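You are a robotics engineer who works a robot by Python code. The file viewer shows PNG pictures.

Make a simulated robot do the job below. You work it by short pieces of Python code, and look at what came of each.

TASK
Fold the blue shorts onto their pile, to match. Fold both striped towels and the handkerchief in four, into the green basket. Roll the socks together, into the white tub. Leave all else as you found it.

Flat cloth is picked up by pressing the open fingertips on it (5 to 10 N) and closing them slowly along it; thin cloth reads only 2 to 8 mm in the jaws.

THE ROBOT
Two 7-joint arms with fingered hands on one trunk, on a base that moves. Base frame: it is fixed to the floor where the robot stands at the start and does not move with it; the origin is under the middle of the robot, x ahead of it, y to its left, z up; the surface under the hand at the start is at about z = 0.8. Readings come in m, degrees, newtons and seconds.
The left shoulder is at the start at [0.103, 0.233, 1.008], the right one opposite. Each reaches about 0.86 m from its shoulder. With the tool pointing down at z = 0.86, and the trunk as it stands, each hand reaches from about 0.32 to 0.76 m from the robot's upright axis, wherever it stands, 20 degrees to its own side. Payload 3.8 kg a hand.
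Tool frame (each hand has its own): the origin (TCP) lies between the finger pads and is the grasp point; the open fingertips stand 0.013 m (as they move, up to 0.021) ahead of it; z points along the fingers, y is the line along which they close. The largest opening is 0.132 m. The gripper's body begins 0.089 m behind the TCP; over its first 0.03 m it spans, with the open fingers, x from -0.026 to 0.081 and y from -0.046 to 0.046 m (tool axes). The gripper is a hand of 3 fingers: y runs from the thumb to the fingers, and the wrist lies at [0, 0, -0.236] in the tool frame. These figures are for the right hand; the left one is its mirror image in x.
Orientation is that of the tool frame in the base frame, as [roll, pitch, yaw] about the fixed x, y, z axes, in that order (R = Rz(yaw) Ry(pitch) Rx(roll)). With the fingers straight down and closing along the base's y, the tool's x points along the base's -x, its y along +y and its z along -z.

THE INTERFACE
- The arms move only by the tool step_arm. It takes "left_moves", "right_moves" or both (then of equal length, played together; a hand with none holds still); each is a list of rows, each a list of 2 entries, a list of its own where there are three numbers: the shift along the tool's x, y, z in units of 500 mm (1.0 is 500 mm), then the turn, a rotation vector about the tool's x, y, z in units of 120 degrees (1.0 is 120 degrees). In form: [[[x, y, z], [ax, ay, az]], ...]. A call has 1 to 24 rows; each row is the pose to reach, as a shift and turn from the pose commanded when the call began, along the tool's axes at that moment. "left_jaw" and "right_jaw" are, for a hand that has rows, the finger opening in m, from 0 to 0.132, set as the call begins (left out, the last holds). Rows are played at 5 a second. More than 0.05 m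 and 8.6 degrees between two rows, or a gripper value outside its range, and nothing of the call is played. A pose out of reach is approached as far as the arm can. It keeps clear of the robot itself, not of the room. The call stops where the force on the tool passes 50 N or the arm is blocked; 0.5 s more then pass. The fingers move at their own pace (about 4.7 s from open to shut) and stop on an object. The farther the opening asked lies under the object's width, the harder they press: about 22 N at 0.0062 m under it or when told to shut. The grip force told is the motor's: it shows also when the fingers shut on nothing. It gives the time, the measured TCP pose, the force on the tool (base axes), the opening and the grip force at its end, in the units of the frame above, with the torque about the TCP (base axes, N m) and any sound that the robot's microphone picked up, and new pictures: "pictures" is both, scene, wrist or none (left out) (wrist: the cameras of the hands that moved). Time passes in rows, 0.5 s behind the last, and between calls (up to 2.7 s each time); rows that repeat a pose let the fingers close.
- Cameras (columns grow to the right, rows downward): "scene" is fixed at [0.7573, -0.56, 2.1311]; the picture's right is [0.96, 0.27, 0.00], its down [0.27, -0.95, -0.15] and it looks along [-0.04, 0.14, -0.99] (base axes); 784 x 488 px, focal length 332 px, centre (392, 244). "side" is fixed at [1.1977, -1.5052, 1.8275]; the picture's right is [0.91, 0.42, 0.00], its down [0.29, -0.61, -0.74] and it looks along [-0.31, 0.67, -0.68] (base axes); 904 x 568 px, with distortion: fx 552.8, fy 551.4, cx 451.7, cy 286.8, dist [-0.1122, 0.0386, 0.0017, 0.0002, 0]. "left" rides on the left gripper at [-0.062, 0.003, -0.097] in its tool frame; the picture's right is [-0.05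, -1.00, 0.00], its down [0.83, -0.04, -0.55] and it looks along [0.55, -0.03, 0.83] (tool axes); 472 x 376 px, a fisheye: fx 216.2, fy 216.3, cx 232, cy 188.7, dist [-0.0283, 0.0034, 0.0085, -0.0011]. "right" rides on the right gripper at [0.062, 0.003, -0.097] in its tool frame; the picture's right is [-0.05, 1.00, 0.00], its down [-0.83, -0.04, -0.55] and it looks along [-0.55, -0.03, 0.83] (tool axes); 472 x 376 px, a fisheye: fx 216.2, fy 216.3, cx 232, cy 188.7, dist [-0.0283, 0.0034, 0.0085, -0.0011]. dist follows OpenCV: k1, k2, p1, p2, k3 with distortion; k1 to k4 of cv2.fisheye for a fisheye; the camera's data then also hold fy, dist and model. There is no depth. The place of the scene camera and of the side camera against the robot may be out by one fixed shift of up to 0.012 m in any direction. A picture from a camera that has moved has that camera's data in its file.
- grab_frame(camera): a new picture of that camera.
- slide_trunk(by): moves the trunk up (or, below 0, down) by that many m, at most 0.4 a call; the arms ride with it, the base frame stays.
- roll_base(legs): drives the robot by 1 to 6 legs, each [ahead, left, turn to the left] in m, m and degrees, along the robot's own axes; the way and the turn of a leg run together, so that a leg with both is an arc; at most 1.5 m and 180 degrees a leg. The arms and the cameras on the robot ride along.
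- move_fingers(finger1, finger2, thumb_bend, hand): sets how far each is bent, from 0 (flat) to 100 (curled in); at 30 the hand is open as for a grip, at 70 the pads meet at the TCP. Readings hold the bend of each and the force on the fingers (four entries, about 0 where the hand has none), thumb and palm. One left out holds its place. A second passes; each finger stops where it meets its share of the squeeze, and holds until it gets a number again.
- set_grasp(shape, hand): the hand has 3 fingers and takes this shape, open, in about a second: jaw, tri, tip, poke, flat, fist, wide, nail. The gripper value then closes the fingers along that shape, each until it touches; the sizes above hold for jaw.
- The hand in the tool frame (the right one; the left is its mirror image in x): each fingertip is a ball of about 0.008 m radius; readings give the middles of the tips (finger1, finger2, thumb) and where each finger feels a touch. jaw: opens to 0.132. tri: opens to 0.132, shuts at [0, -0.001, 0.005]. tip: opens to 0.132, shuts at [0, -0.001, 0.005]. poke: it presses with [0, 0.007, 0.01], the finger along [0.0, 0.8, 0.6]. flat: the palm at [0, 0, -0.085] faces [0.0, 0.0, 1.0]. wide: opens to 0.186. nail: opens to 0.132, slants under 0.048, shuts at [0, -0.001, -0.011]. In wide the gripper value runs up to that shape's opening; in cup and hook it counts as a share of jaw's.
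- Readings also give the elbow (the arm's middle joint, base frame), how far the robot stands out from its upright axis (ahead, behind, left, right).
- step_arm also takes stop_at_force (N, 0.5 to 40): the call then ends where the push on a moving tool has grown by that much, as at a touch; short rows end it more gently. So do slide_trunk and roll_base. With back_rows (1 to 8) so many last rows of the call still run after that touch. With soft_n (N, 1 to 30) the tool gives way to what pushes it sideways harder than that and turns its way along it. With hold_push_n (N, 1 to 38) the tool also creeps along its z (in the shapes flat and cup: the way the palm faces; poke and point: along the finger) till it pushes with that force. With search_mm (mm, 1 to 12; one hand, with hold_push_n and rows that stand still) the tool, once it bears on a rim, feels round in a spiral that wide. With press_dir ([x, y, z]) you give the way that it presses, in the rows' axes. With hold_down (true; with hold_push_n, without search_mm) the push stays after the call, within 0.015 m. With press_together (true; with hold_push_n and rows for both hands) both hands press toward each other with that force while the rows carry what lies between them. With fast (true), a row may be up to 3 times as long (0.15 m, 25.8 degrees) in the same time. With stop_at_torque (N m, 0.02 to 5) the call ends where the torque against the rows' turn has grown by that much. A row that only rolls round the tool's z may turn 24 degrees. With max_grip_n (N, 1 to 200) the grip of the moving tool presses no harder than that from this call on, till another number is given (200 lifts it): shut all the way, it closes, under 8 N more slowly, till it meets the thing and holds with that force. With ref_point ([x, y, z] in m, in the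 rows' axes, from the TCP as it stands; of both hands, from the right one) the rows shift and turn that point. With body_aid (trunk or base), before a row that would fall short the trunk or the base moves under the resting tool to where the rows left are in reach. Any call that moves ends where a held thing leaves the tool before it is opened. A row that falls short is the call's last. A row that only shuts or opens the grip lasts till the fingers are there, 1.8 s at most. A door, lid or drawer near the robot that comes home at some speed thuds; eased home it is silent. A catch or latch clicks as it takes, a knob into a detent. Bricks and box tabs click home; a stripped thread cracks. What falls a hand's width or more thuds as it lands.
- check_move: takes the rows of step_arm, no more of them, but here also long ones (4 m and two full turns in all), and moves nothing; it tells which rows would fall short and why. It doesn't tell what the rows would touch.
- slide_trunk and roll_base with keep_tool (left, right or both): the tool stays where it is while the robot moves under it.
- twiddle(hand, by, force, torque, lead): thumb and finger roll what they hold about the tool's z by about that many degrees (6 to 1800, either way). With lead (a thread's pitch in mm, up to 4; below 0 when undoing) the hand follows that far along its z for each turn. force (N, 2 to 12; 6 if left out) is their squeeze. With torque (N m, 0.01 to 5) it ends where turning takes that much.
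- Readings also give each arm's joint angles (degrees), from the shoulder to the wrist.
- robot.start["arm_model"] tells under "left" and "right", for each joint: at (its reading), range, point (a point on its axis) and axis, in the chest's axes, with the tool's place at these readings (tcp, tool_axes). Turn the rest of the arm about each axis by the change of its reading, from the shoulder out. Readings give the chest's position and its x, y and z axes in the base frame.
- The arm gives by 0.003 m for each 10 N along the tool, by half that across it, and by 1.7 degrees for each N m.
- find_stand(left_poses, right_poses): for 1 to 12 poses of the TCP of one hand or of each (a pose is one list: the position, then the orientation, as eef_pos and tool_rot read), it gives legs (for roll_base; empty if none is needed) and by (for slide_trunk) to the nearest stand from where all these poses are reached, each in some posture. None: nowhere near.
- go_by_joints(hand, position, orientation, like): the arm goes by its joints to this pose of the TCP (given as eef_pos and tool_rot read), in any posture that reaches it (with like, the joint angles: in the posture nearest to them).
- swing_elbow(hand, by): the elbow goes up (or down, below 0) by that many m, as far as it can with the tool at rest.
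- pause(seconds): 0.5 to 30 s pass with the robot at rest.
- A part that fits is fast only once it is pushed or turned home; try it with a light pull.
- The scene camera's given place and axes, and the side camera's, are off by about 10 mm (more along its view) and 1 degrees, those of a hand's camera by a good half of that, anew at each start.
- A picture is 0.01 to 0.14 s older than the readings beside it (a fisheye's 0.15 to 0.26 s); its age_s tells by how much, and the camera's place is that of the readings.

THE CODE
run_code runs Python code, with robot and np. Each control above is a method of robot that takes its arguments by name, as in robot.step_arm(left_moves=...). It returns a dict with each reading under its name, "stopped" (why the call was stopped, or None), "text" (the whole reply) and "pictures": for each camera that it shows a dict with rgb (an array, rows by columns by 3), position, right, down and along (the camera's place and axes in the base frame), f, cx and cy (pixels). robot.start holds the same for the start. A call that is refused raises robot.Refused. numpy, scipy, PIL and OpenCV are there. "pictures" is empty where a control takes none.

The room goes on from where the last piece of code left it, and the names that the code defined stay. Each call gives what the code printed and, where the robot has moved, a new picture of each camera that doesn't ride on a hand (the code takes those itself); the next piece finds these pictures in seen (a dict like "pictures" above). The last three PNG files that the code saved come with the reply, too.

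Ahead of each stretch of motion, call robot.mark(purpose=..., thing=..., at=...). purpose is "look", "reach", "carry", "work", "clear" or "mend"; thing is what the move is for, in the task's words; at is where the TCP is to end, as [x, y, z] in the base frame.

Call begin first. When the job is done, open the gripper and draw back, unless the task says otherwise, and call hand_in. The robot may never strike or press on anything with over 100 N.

Request:
begin()

```text
The code runs in /workdir/runs/start0.
clock: 0.0
left_eef_pos: [0.4099, 0.1598, 0.9236]
left_tool_rot: [179.8, -0.1, -179.9]
left_force: [0.0, 0.0, 0.0]
left_torque: [0.0, 0.0, 0.0]
left_gripper_width: 0.1319
left_finger_force: 0.1
left_shape: jaw
left_bend: [30.0, 30.0, 30.0]
left_finger forces: [0.0, 0.0, 0.0, 0.0, 0.1, 0.0]
left_fingertips: [[-0.0112, 0.0741, 0.0049], [0.0119, 0.0743, 0.0051], [0.0008, -0.0754, 0.0044]]
left_joint angles: [130.4, 75.5, -67.1, 122.5, -65.4, 98.4, -10.4]
left_elbow: [0.3299, 0.442, 1.1051]
right_eef_pos: [0.3783, -0.2205, 0.9956]
right_tool_rot: [179.7, 0.4, 180.0]
right_force: [0.0, 0.0, 0.0]
right_torque: [0.0, 0.0, 0.0]
right_gripper_width: 0.1319
right_finger_force: 0.2
right_shape: jaw
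right_bend: [30.0, 30.0, 30.0]
right_finger forces: [0.0, 0.1, 0.0, 0.1, 0.0, 0.0]
right_fingertips: [[0.0119, 0.0742, 0.0054], [-0.0122, 0.0739, 0.0048], [0.0001, -0.0755, 0.0041]]
right_joint angles: [153.6, 89.3, -82.8, 122.3, 126.4, -101.3, -21.1]
right_elbow: [0.2509, -0.4821, 1.154]
trunk travel left (down, up): [-0.298, 0.183]
robot x, y, heading: [-0.0009, 0.0007, 0.0]
stands out: [0.5, 0.29, 0.5, 0.55]
chest position: [0.0554, 0.0001, 1.0]
chest axes: [[0.8423, 0.0, -0.539], [0.0, 1.0, 0.0], [0.539, 0.0, 0.8423]]
at 0 s; pictures: scene, side
```

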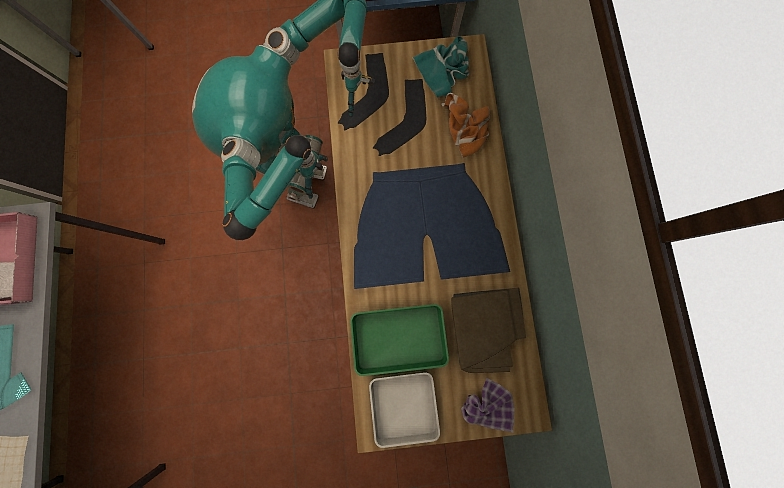

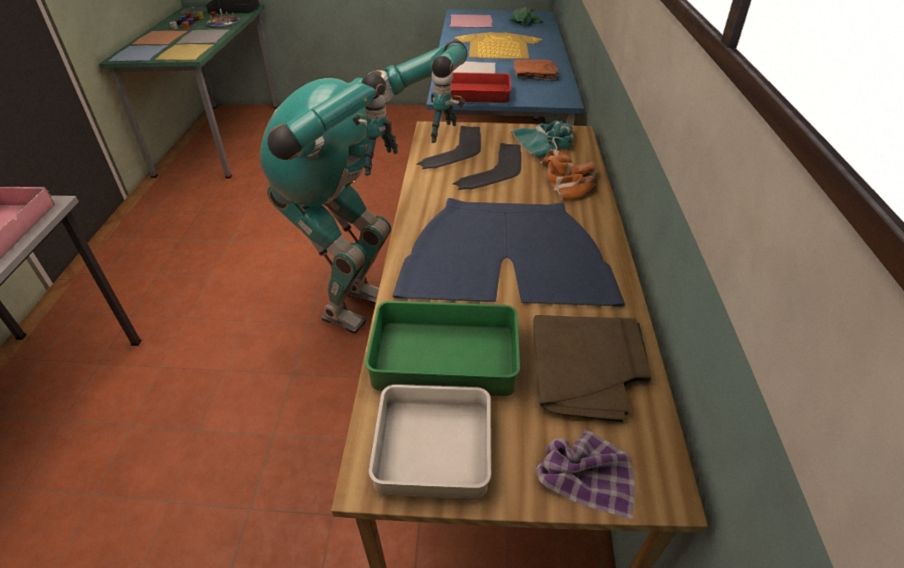

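```python
import numpy as np, cv2
from PIL import Image
print(robot.start.keys())
print({k:(v if k!='rgb' else v.shape) for k,v in robot.start['pictures']['scene'].items()})
print({k:(v if k!='rgb' else v.shape) for k,v in robot.start['pictures']['side'].items()})
print(robot.start['arm_model'])
P=robot.start['pictures']
def crop(rgb,x0,y0,x1,y1,s,name):
    im=Image.fromarray(rgb[y0:y1,x0:x1]).resize(((x1-x0)*s,(y1-y0)*s),Image.BICUBIC); im.save(name)
crop(P['scene']['rgb'],310,20,570,250,5,'a.png')
crop(P['scene']['rgb'],320,230,580,470,5,'b.png')
crop(P['side']['rgb'],400,100,640,250,5,'c.png')
print([m for m in dir(robot) if not m.startswith('_')])
```

```text
dict_keys(['stopped', 'text', 'clock', 'left_eef_pos', 'left_tool_rot', 'left_force', 'left_torque', 'left_gripper_width', 'left_finger_force', 'left_shape', 'left_bend', 'left_finger forces', 'left_fingertips', 'left_joint angles', 'left_elbow', 'right_eef_pos', 'right_tool_rot', 'right_force', 'right_torque', 'right_gripper_width', 'right_finger_force', 'right_shape', 'right_bend', 'right_finger forces', 'right_fingertips', 'right_joint angles', 'right_elbow', 'trunk travel left (down, up)', 'robot x, y, heading', 'stands out', 'chest position', 'chest axes', 'pictures', 'arm_model'])
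{'position': array([ 0.7573, -0.56  ,  2.1311]), 'right': array([0.9625, 0.2712, 0.    ]), 'down': array([ 0.2682, -0.9519, -0.1483]), 'along': array([-0.0402,  0.1428, -0.9889]), 'f': 332.4, 'cx': 392.0, 'cy': 244.0, 'age_s': 0.078, 'rgb': (488, 784, 3)}
{'position': array([ 1.1977, -1.5052,  1.8275]), 'right': array([0.9064, 0.4224, 0.    ]), 'down': array([ 0.2859, -0.6136, -0.736 ]), 'along': array([-0.3109,  0.6671, -0.677 ]), 'f': 552.8, 'cx': 451.7, 'cy': 286.8, 'fy': 551.4, 'dist': array([-0.1122,  0.0386,  0.0017,  0.0002,  0.    ]), 'model': 'radial', 'age_s': 0.064, 'rgb': (568, 904, 3)}
{'left': {'at': [130.4, 75.5, -67.12, 122.46, -65.43, 98.39, -10.45], 'range': [[-66.0, 170.0], [-23.0, 147.0], [-147.0, 147.0], [2.0, 144.0], [-164.0, 164.0], [-115.0, 115.0], [-172.0, 172.0]], 'point': [[0.02, 0.1739, 0.0], [0.0355, 0.233, 0.0321], [0.0742, 0.3019, 0.0879], [0.1747, 0.4419, 0.2365], [0.1975, 0.3559, 0.2816], [0.2129, 0.159, 0.3257], [0.2425, 0.1592, 0.2794]], 'axis': [[0.0, -0.9553, -0.2955], [-0.6481, -0.2251, 0.7276], [-0.4001, -0.7123, -0.5767], [0.849, -0.0512, -0.5258], [-0.0764, 0.973, -0.218], [0.8284, 0.1836, 0.5291], [-0.5378, -0.0033, 0.8431]], 'slides': [False, False, False, False, False, False, False], 'tcp': [0.34, 0.1598, 0.1265], 'tool_axes': [[-0.8431, -0.0022, -0.5378], [-0.0037, 1.0, 0.0016], [0.5378, 0.0033, -0.8431]]}, 'right': {'at': [153.64, 89.34, -82.83, 122.33, 126.38, -101.29, -21.1], 'range': [[-66.0, 170.0], [-23.0, 147.0], [-147.0, 147.0], [2.0, 144.0], [-164.0, 164.0], [-115.0, 115.0], [-172.0, 172.0]], 'point': [[0.02, -0.1739, 0.0], [0.0291, -0.2315, 0.0369], [0.0422, -0.3116, 0.0895], [0.082, -0.482, 0.2351], [0.1081, -0.4069, 0.2952], [0.1459, -0.222, 0.3683], [0.1759, -0.2217, 0.3222]], 'axis': [[0.0, -0.9553, 0.2955], [0.896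, -0.1312, -0.4242], [0.1361, -0.8282, 0.5437], [-0.9418, 0.0621, 0.3304], [0.187, 0.9136, 0.3611], [0.7835, -0.3604, 0.5061], [0.5445, 0.0058, -0.8388]], 'slides': [False, False, False, False, False, False, False], 'tcp': [0.2746, -0.2207, 0.1701], 'tool_axes': [[-0.8388, 0.0004, -0.5445], [-0.0028, 1.0, 0.0051], [0.5445, 0.0058, -0.8388]]}}
['Refused', 'start']
at 0 s; pictures: a.png, b.png, c.png
```

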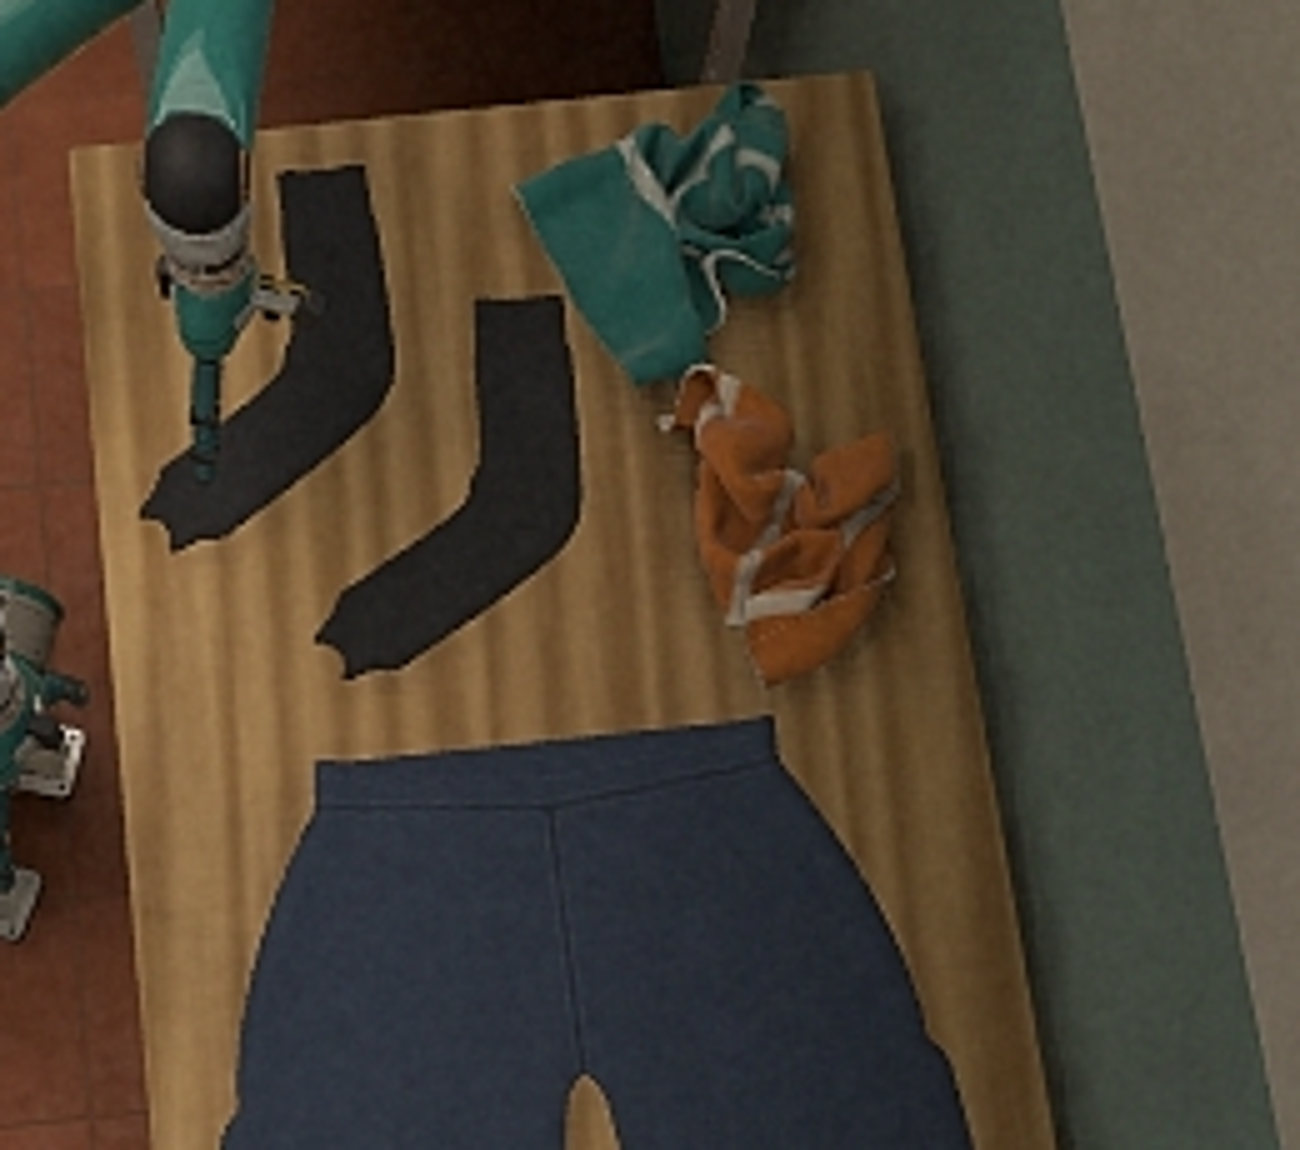

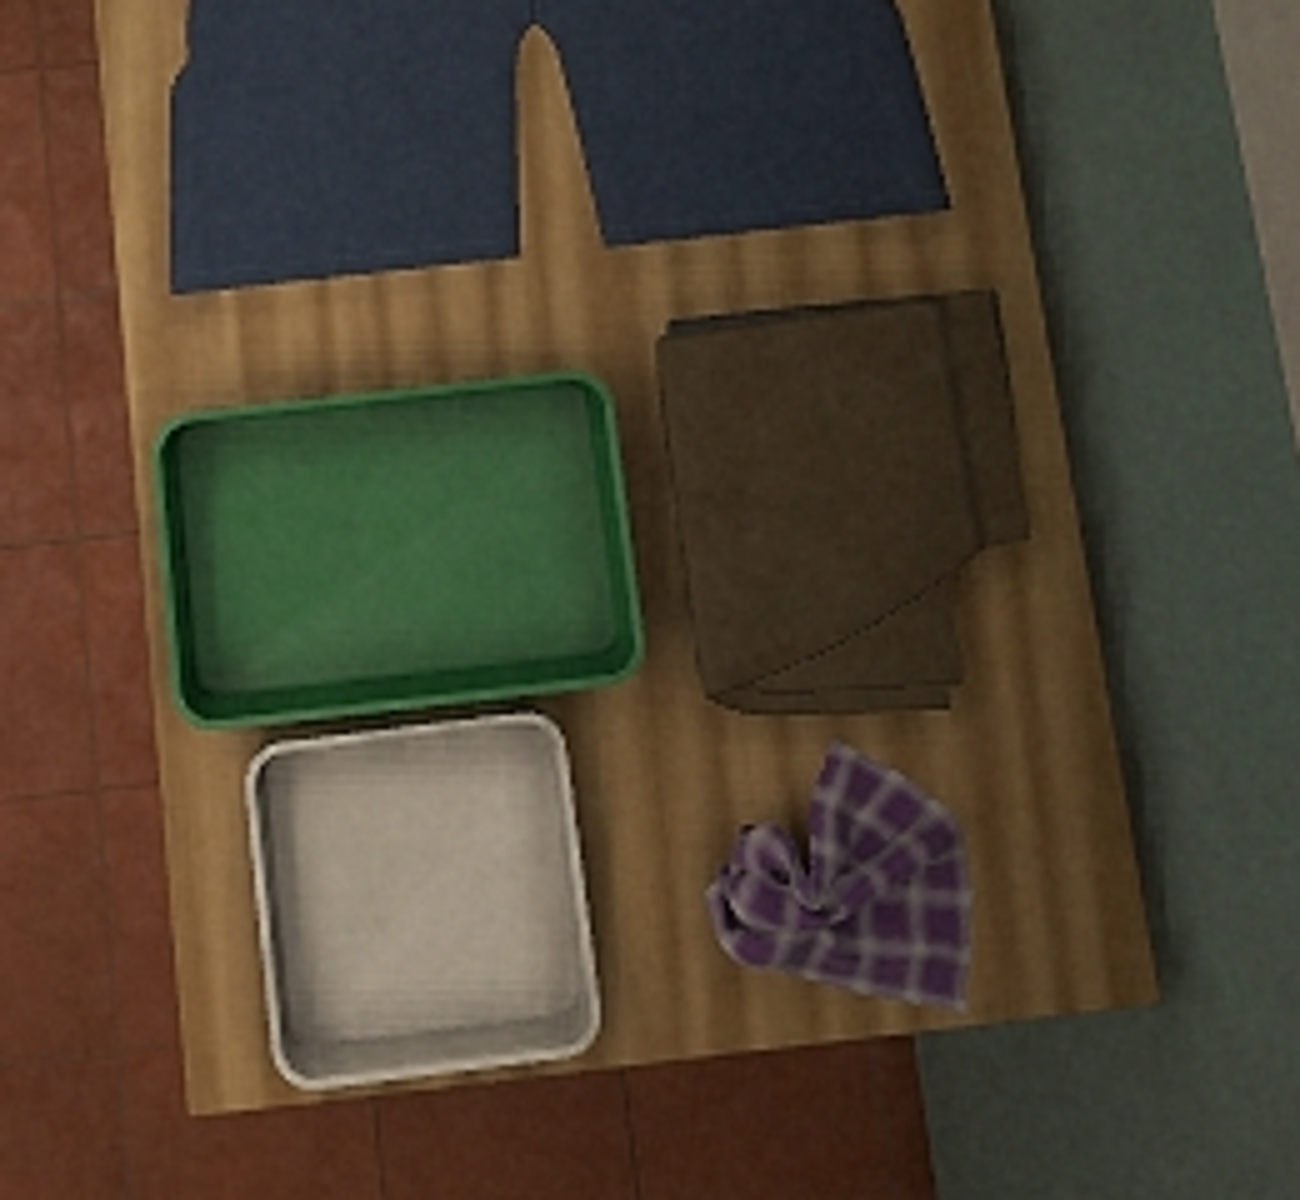

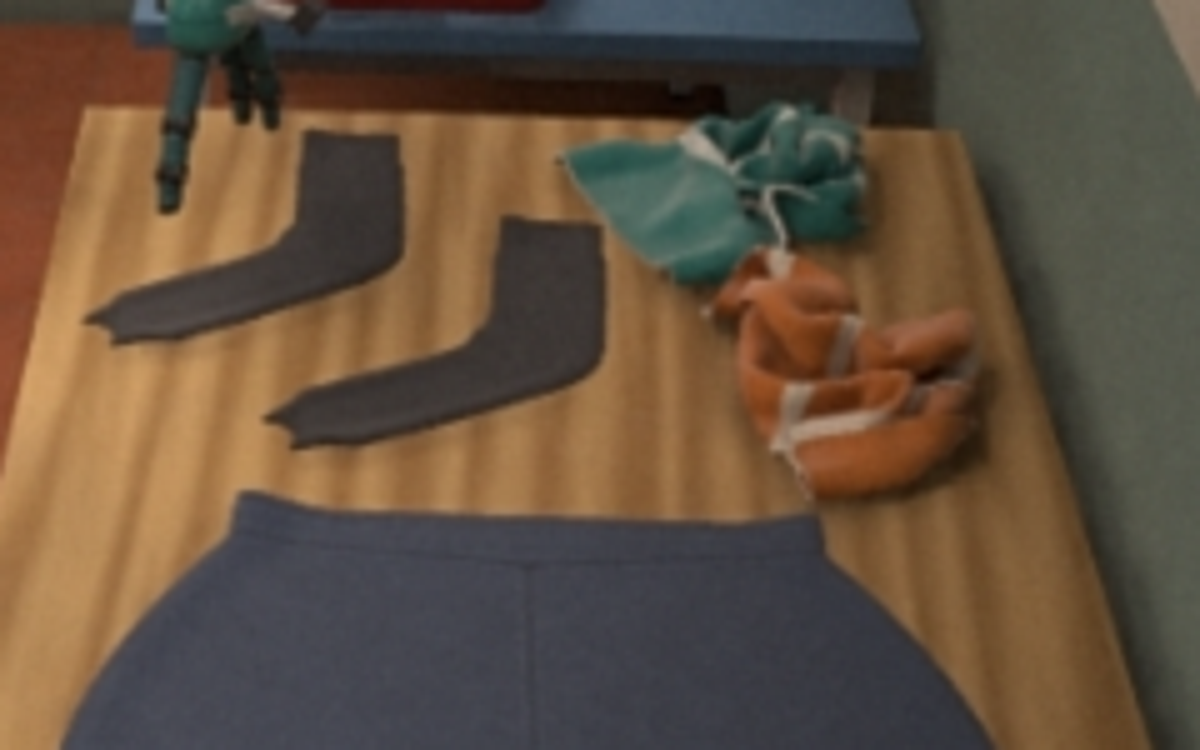

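```python
from scipy.spatial.transform import Rotation as Rot
from PIL import ImageDraw
def proj(cam,Pw):
    Pw=np.asarray(Pw,float); d=Pw-np.asarray(cam['position'])
    x=d@np.asarray(cam['right']); y=d@np.asarray(cam['down']); z=d@np.asarray(cam['along'])
    fx=cam['f']; fy=cam.get('fy',fx); m=cam.get('model')
    if m is None:
        return np.stack([fx*x/z+cam['cx'],fy*y/z+cam['cy']],-1)
    k=np.asarray(cam['dist'])
    if m=='radial':
        a=x/z;b=y/z;r2=a*a+b*b; rad=1+k[0]*r2+k[1]*r2**2+k[4]*r2**3
        xd=a*rad+2*k[2]*a*b+k[3]*(r2+2*a*a); yd=b*rad+k[2]*(r2+2*b*b)+2*k[3]*a*b
        return np.stack([fx*xd+cam['cx'],fy*yd+cam['cy']],-1)
    r=np.hypot(x,y); th=np.arctan2(r,z); td=th*(1+k[0]*th**2+k[1]*th**4+k[2]*th**6+k[3]*th**8)
    s=td/np.maximum(r,1e-9)
    return np.stack([fx*x*s+cam['cx'],fy*y*s+cam['cy']],-1)
def ray(cam,u,v):
    fx=cam['f']; fy=cam.get('fy',fx); m=cam.get('model')
    K=np.array([[fx,0,cam['cx']],[0,fy,cam['cy']],[0,0,1.]])
    if m is None: a,b=(u-cam['cx'])/fx,(v-cam['cy'])/fy; d=np.array([a,b,1.])
    elif m=='radial':
        a,b=cv2.undistortPoints(np.array([[[u,v]]],float),K,np.asarray(cam['dist'],float))[0,0]; d=np.array([a,b,1.])
    else:
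        k=np.asarray(cam['dist']); a,b=(u-cam['cx'])/fx,(v-cam['cy'])/fy; td=np.hypot(a,b); th=td
        for _ in range(20): th=td/(1+k[0]*th**2+k[1]*th**4+k[2]*th**6+k[3]*th**8)
        d=np.array([a/td*np.sin(th),b/td*np.sin(th),np.cos(th)])
    w=d[0]*np.asarray(cam['right'])+d[1]*np.asarray(cam['down'])+d[2]*np.asarray(cam['along'])
    return w/np.linalg.norm(w)
def onz(cam,u,v,z):
    r=ray(cam,u,v); p=np.asarray(cam['position']); return p+r*(z-p[2])/r[2]
def tri(obs):
    A=np.zeros((3,3));b=np.zeros(3)
    for cam,u,v in obs:
        r=ray(cam,u,v);M=np.eye(3)-np.outer(r,r);A+=M;b+=M@np.asarray(cam['position'])
    p=np.linalg.solve(A,b)
    return p,[np.round(proj(c,p)-[u,v],1) for c,u,v in obs]
def frame(c,n=1):
    ims=[]
    for i in range(n):
        r=robot.grab_frame(camera=c); cam=dict(r['pictures'][c]); ims.append(cam['rgb'].astype(float))
    cam['rgb']=np.clip(np.mean(ims,0),0,255).astype(np.uint8); return cam
sc=frame('scene',4); sd=frame('side',4)
for nm,a,b in [('far-left near',(323.8,49.6),(416.8,121.2)),('far-left far',(484.6,34.2),(592,126.3)),('right near',(357.8,453),(332.5,511)),('right far',(551.6,430.4),(706.5,527)),
   ('hem near',(354.2,288.8),(393.5,296)),('hem far',(510.2,271.8),(623.5,305)),('waist near',(373.2,172.4),(448,198.3)),('waist far',(464.6,163.2),(564,203))]:
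    print(nm,tri([(sc,*a),(sd,*b)]),onz(sc,*a,0.8).round(3),onz(sd,*b,0.8).round(3))
```

```text
far-left near (array([0.16088693, 0.39518261, 0.78725952]), [array([-2.1,  0.2]), array([2.3, 0.1])]) [0.175 0.39  0.8  ] [0.165 0.369 0.8  ]
far-left far (array([0.83889824, 0.65873162, 0.79455264]), [array([-1.5,  0.4]), array([ 1.6, -0.4])]) [0.845 0.658 0.8  ] [0.836 0.641 0.8  ]
right near (array([ 0.78839715, -1.16440583,  0.78664033]), [array([-1.7,  0.6]), array([3.3, 0.1])]) [ 0.793 -1.155  0.8  ] [ 0.788 -1.171  0.8  ]
right far (array([ 1.46766816, -0.8893929 ,  0.78381034]), [array([-2.4, -0.2]), array([ 4.4, -0.4])]) [ 1.468 -0.884  0.8  ] [ 1.456 -0.903  0.8  ]
hem near (array([ 0.60121199, -0.5845494 ,  0.7937333 ]), [array([-1.6,  0.3]), array([2.3, 0.1])]) [ 0.608 -0.582  0.8  ] [ 0.599 -0.592  0.8  ]
hem far (array([ 1.1812632 , -0.35039416,  0.79412192]), [array([-2.4,  0.2]), array([ 3.5, -0.6])]) [ 1.189 -0.348  0.8  ] [ 1.173 -0.363  0.8  ]
waist near (array([ 0.53878821, -0.10202422,  0.80321882]), [array([-1.8,  0.3]), array([2.3, 0. ])]) [ 0.545 -0.097  0.8  ] [ 0.53  -0.101  0.8  ]
waist far (array([0.89645681, 0.04097318, 0.80204106]), [array([-1.8,  0.3]), array([ 2.3, -0.4])]) [0.904 0.045 0.8  ] [0.89  0.038 0.8  ]
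at 0 s; pictures: none, as the robot has not moved
```

```python
TA=np.radians(21.8); ZT=0.797
U=np.array([np.cos(TA),np.sin(TA),0]); V=np.array([-np.sin(TA),np.cos(TA),0]); Z=np.array([0,0,1.])
RT=np.stack([U,V,Z],1)
def W(u,v,z=ZT): return U*u+V*v+Z*z
def T(p): return RT.T@np.asarray(p,float)
def ortho(cam,u0,u1,v0,v1,z=ZT,ppm=1000,name=None,grid=0.05,gain=1.0,marks=(),gamma=1.0):
    # picture: up = +u (away from robot), left = +v
    H=int((u1-u0)*ppm);Wd=int((v1-v0)*ppm)
    uu=u1-(np.arange(H)+.5)/ppm; vv=v1-(np.arange(Wd)+.5)/ppm
    Pw=uu[:,None,None]*U+vv[None,:,None]*V+z*Z
    q=proj(cam,Pw).astype(np.float32)
    im=cv2.remap(cam['rgb'],q[...,0],q[...,1],cv2.INTER_CUBIC)
    im=np.clip(255*(im/255.*gain)**gamma,0,255).astype(np.uint8)
    I=Image.fromarray(im); d=ImageDraw.Draw(I,'RGBA')
    if grid:
        for k in range(int(np.ceil(u0/grid)),int(np.floor(u1/grid))+1):
            y=(u1-k*grid)*ppm; d.line([(0,y),(Wd,y)],fill=(255,255,255,60 if k%2==0 else 25)); d.text((2,y-11),'%.2f'%(k*grid),fill=(255,255,0,255))
        for k in range(int(np.ceil(v0/grid)),int(np.floor(v1/grid))+1):
            x=(v1-k*grid)*ppm; d.line([(x,0),(x,H)],fill=(255,255,255,60 if k%2==0 else 25)); d.text((x+2,2),'%.2f'%(k*grid),fill=(255,255,0,255))
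    for m in marks:
        x=(v1-m[1])*ppm;y=(u1-m[0])*ppm; d.ellipse([x-3,y-3,x+3,y+3],outline=(255,0,0,255))
    if name: I.save(name)
    return I
ortho(sc,0.25,1.1,-1.45,0.4,ppm=900,name='a.png',gain=1.4)
ortho(sd,0.25,1.1,-1.45,0.4,ppm=900,name='b.png',gain=1.2)
ortho(sd,0.6,1.1,-1.45,-0.7,ppm=1800,name='c.png',gain=1.8,z=0.82)
```

```text
at 0 s; pictures: a.png, b.png, c.png
```

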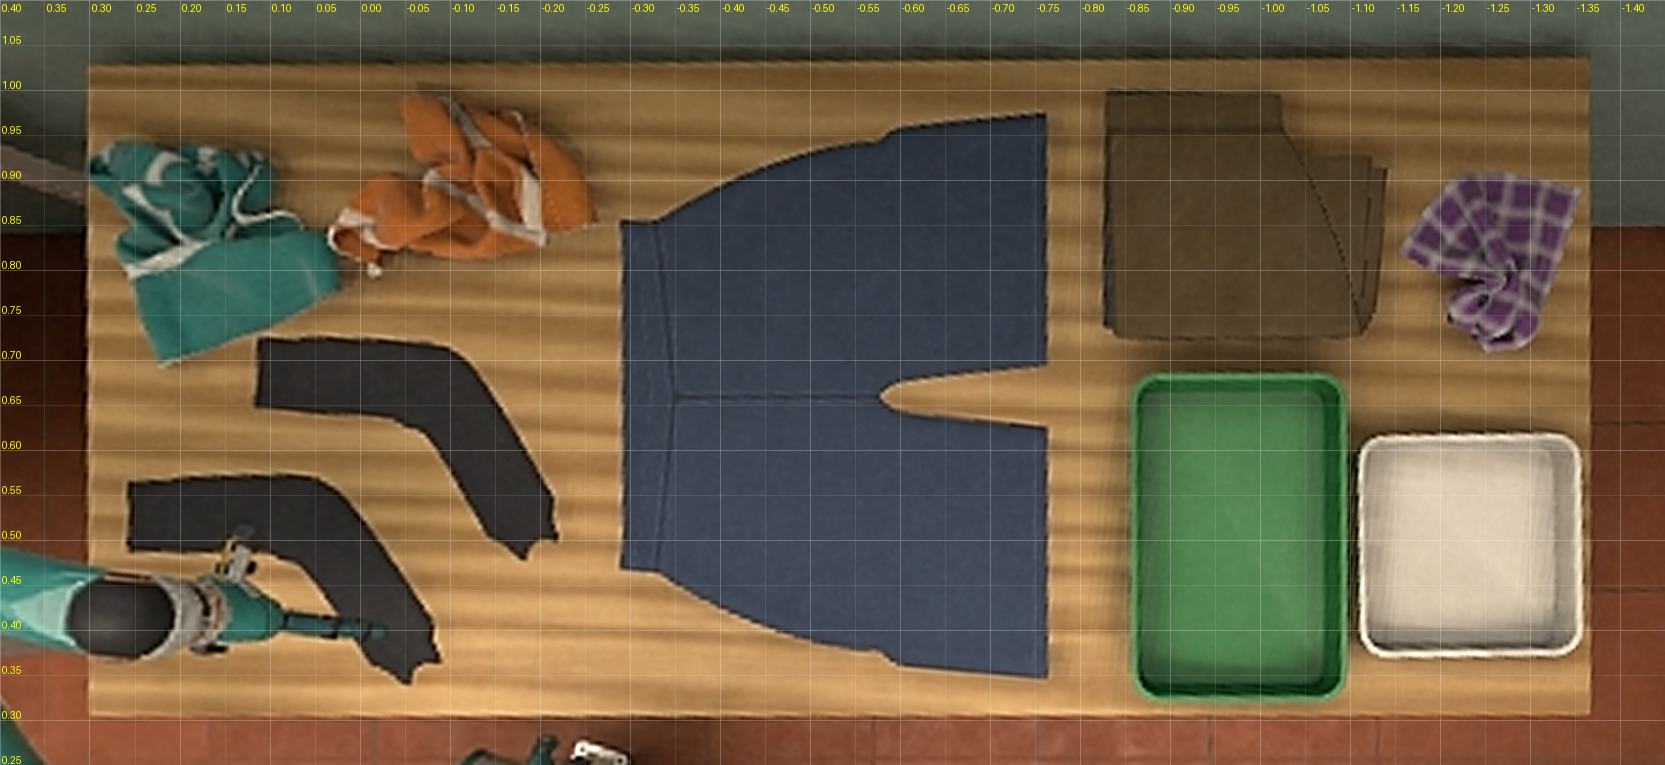

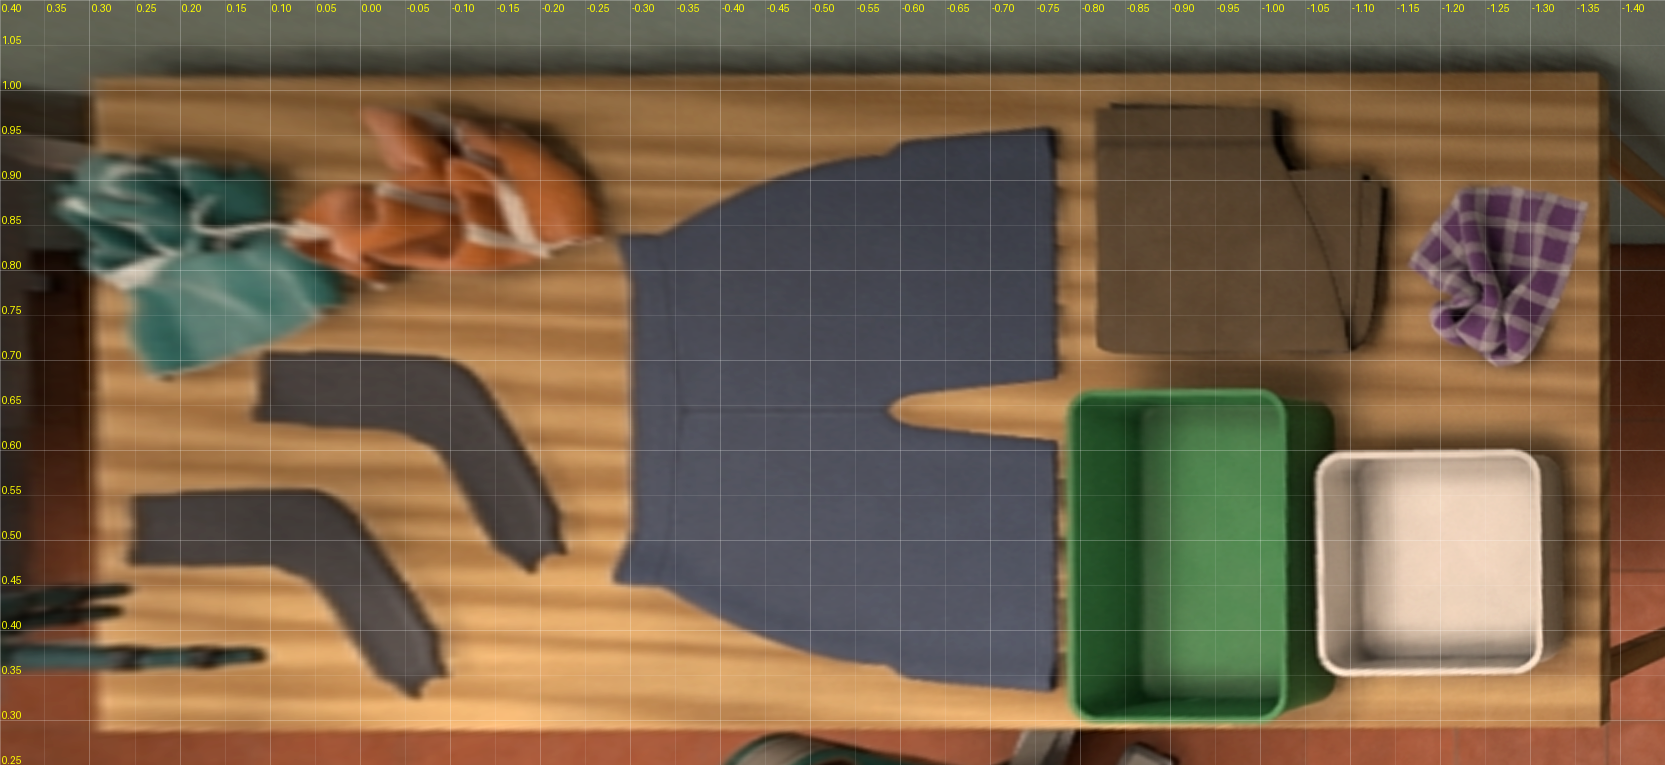

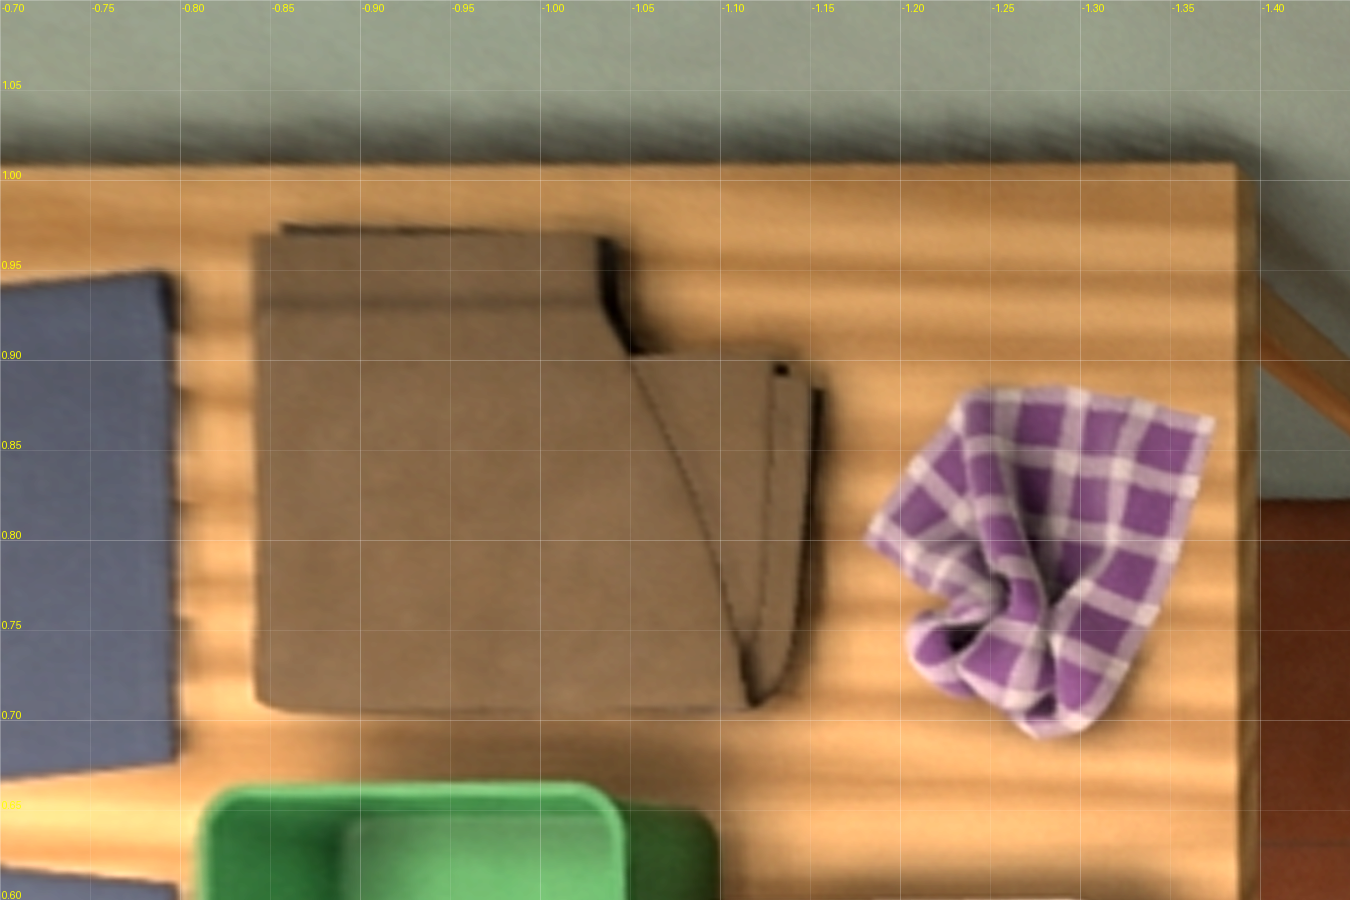

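```python
sc=frame('scene',12); sd=frame('side',12)
def crop(rgb,x0,y0,x1,y1,s,name,gain=1.0,gamma=1.0):
    a=np.clip(255*(rgb[y0:y1,x0:x1]/255.*gain)**gamma,0,255).astype(np.uint8)
    im=Image.fromarray(a).resize((int((x1-x0)*s),int((y1-y0)*s)),Image.LANCZOS); im.save(name); return im
crop(sc['rgb'],440,278,540,385,10,'a.png',gain=2.6)
crop(sd['rgb'],520,305,665,430,9,'b.png',gain=2.0)
crop(sc['rgb'],405,28,505,165,9,'c.png',gain=1.8)
```

```text
at 0 s; pictures: a.png, b.png, c.png
```

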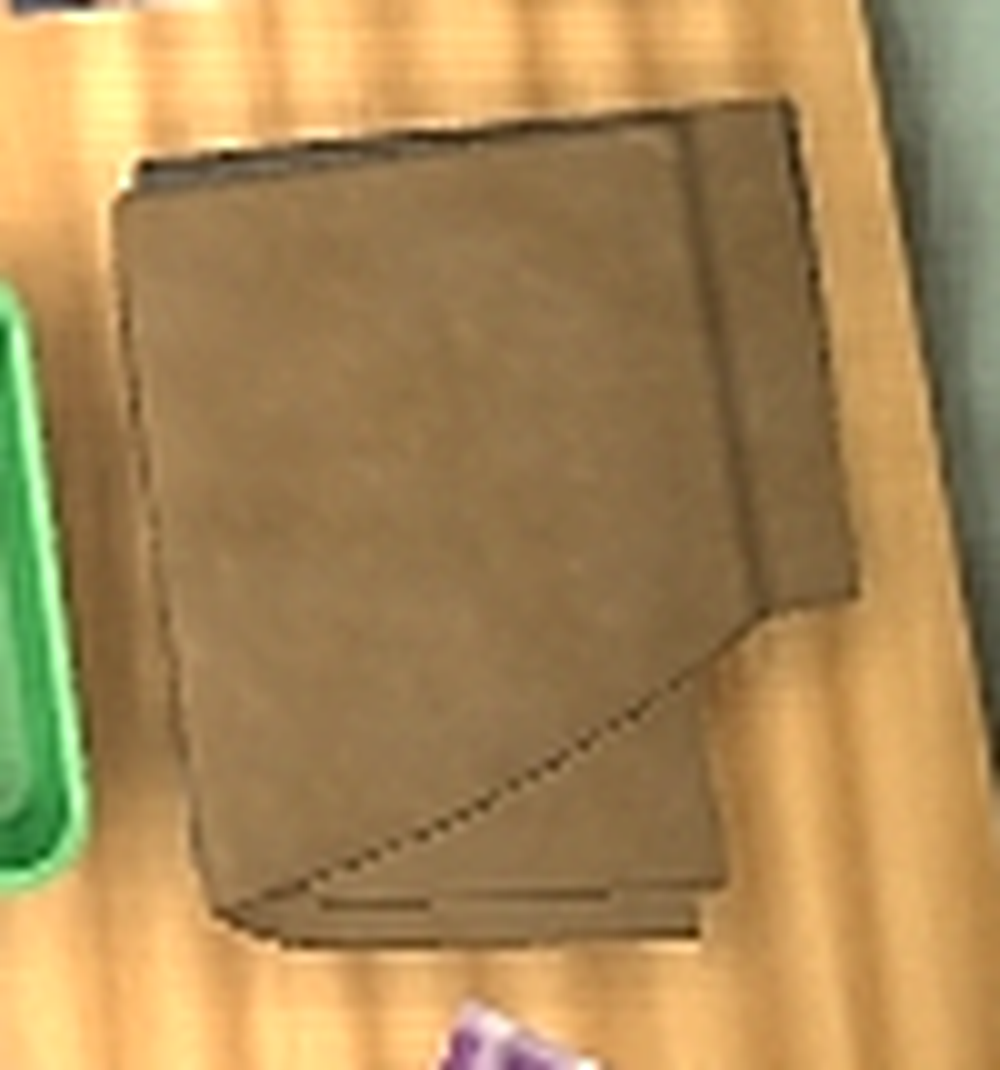

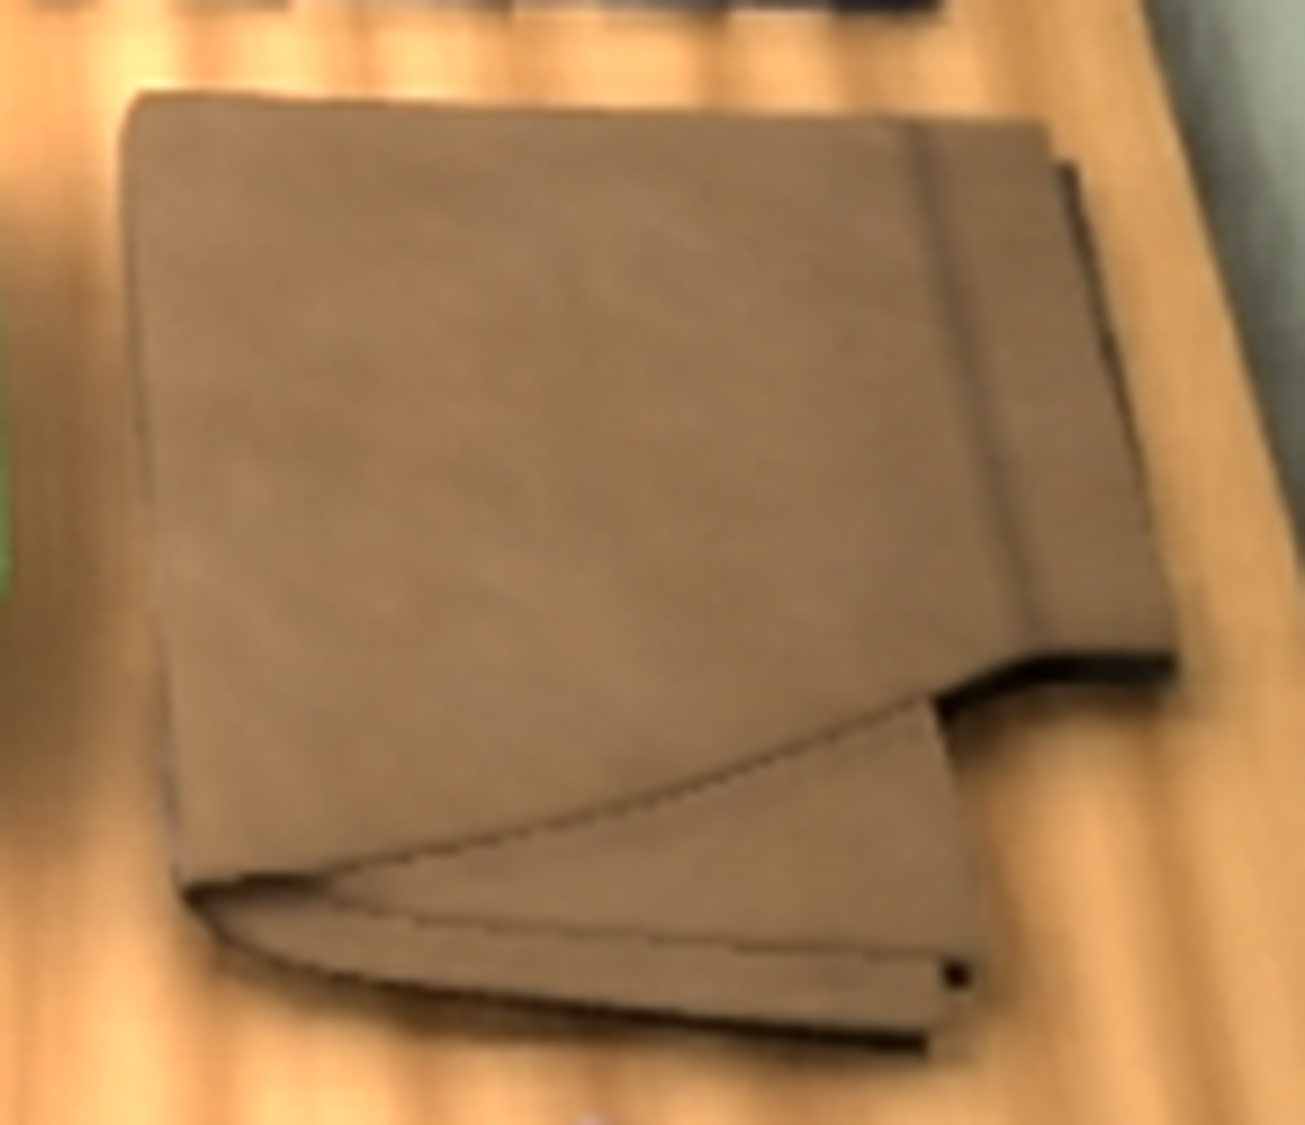

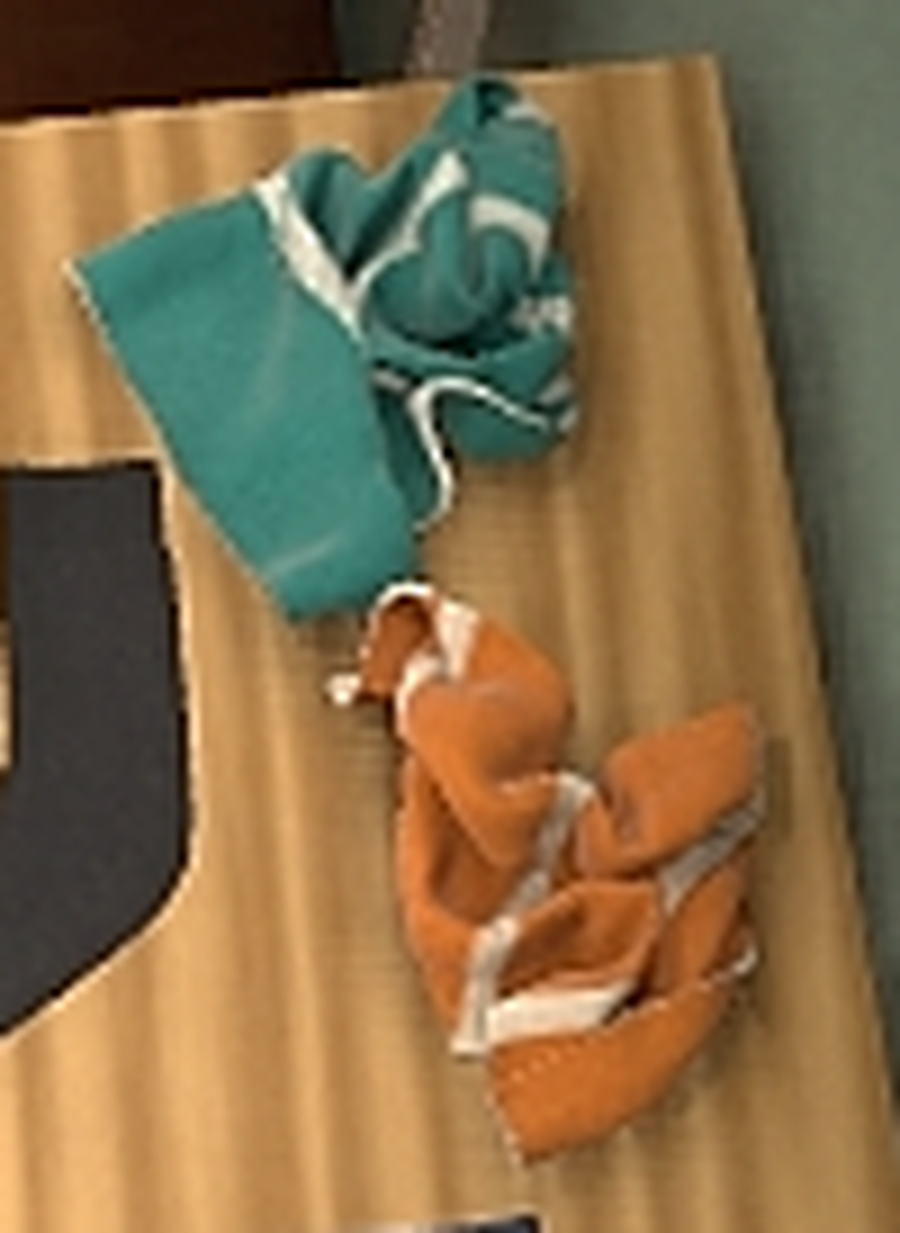

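```python
lf=frame('left',3); rf=frame('right',3)
print({k:(v if k!='rgb' else v.shape) for k,v in lf.items()})
Image.fromarray(np.hstack([lf['rgb'],rf['rgb']])).resize((1888,752),Image.LANCZOS).save('a.png')
crop(sd['rgb'],240,30,500,350,4,'b.png',gain=1.3)
crop(sc['rgb'],180,0,400,260,5,'c.png',gain=1.5)
r=robot.grab_frame(camera='scene'); print(r.keys())
```

```text
{'position': array([0.4724, 0.162 , 1.0203]), 'right': array([ 0.0552, -0.9984, -0.0028]), 'down': array([-0.8298, -0.0474,  0.5559]), 'along': array([-0.5553, -0.0283, -0.8312]), 'f': 216.2, 'cx': 232.0, 'cy': 188.7, 'fy': 216.3, 'dist': array([-0.0283,  0.0034,  0.0085, -0.0011]), 'model': 'fisheye', 'age_s': 0.252, 'rgb': (376, 472, 3)}
dict_keys(['stopped', 'text', 'taken', 'pictures'])
at 0 s; pictures: a.png, b.png, c.png
```

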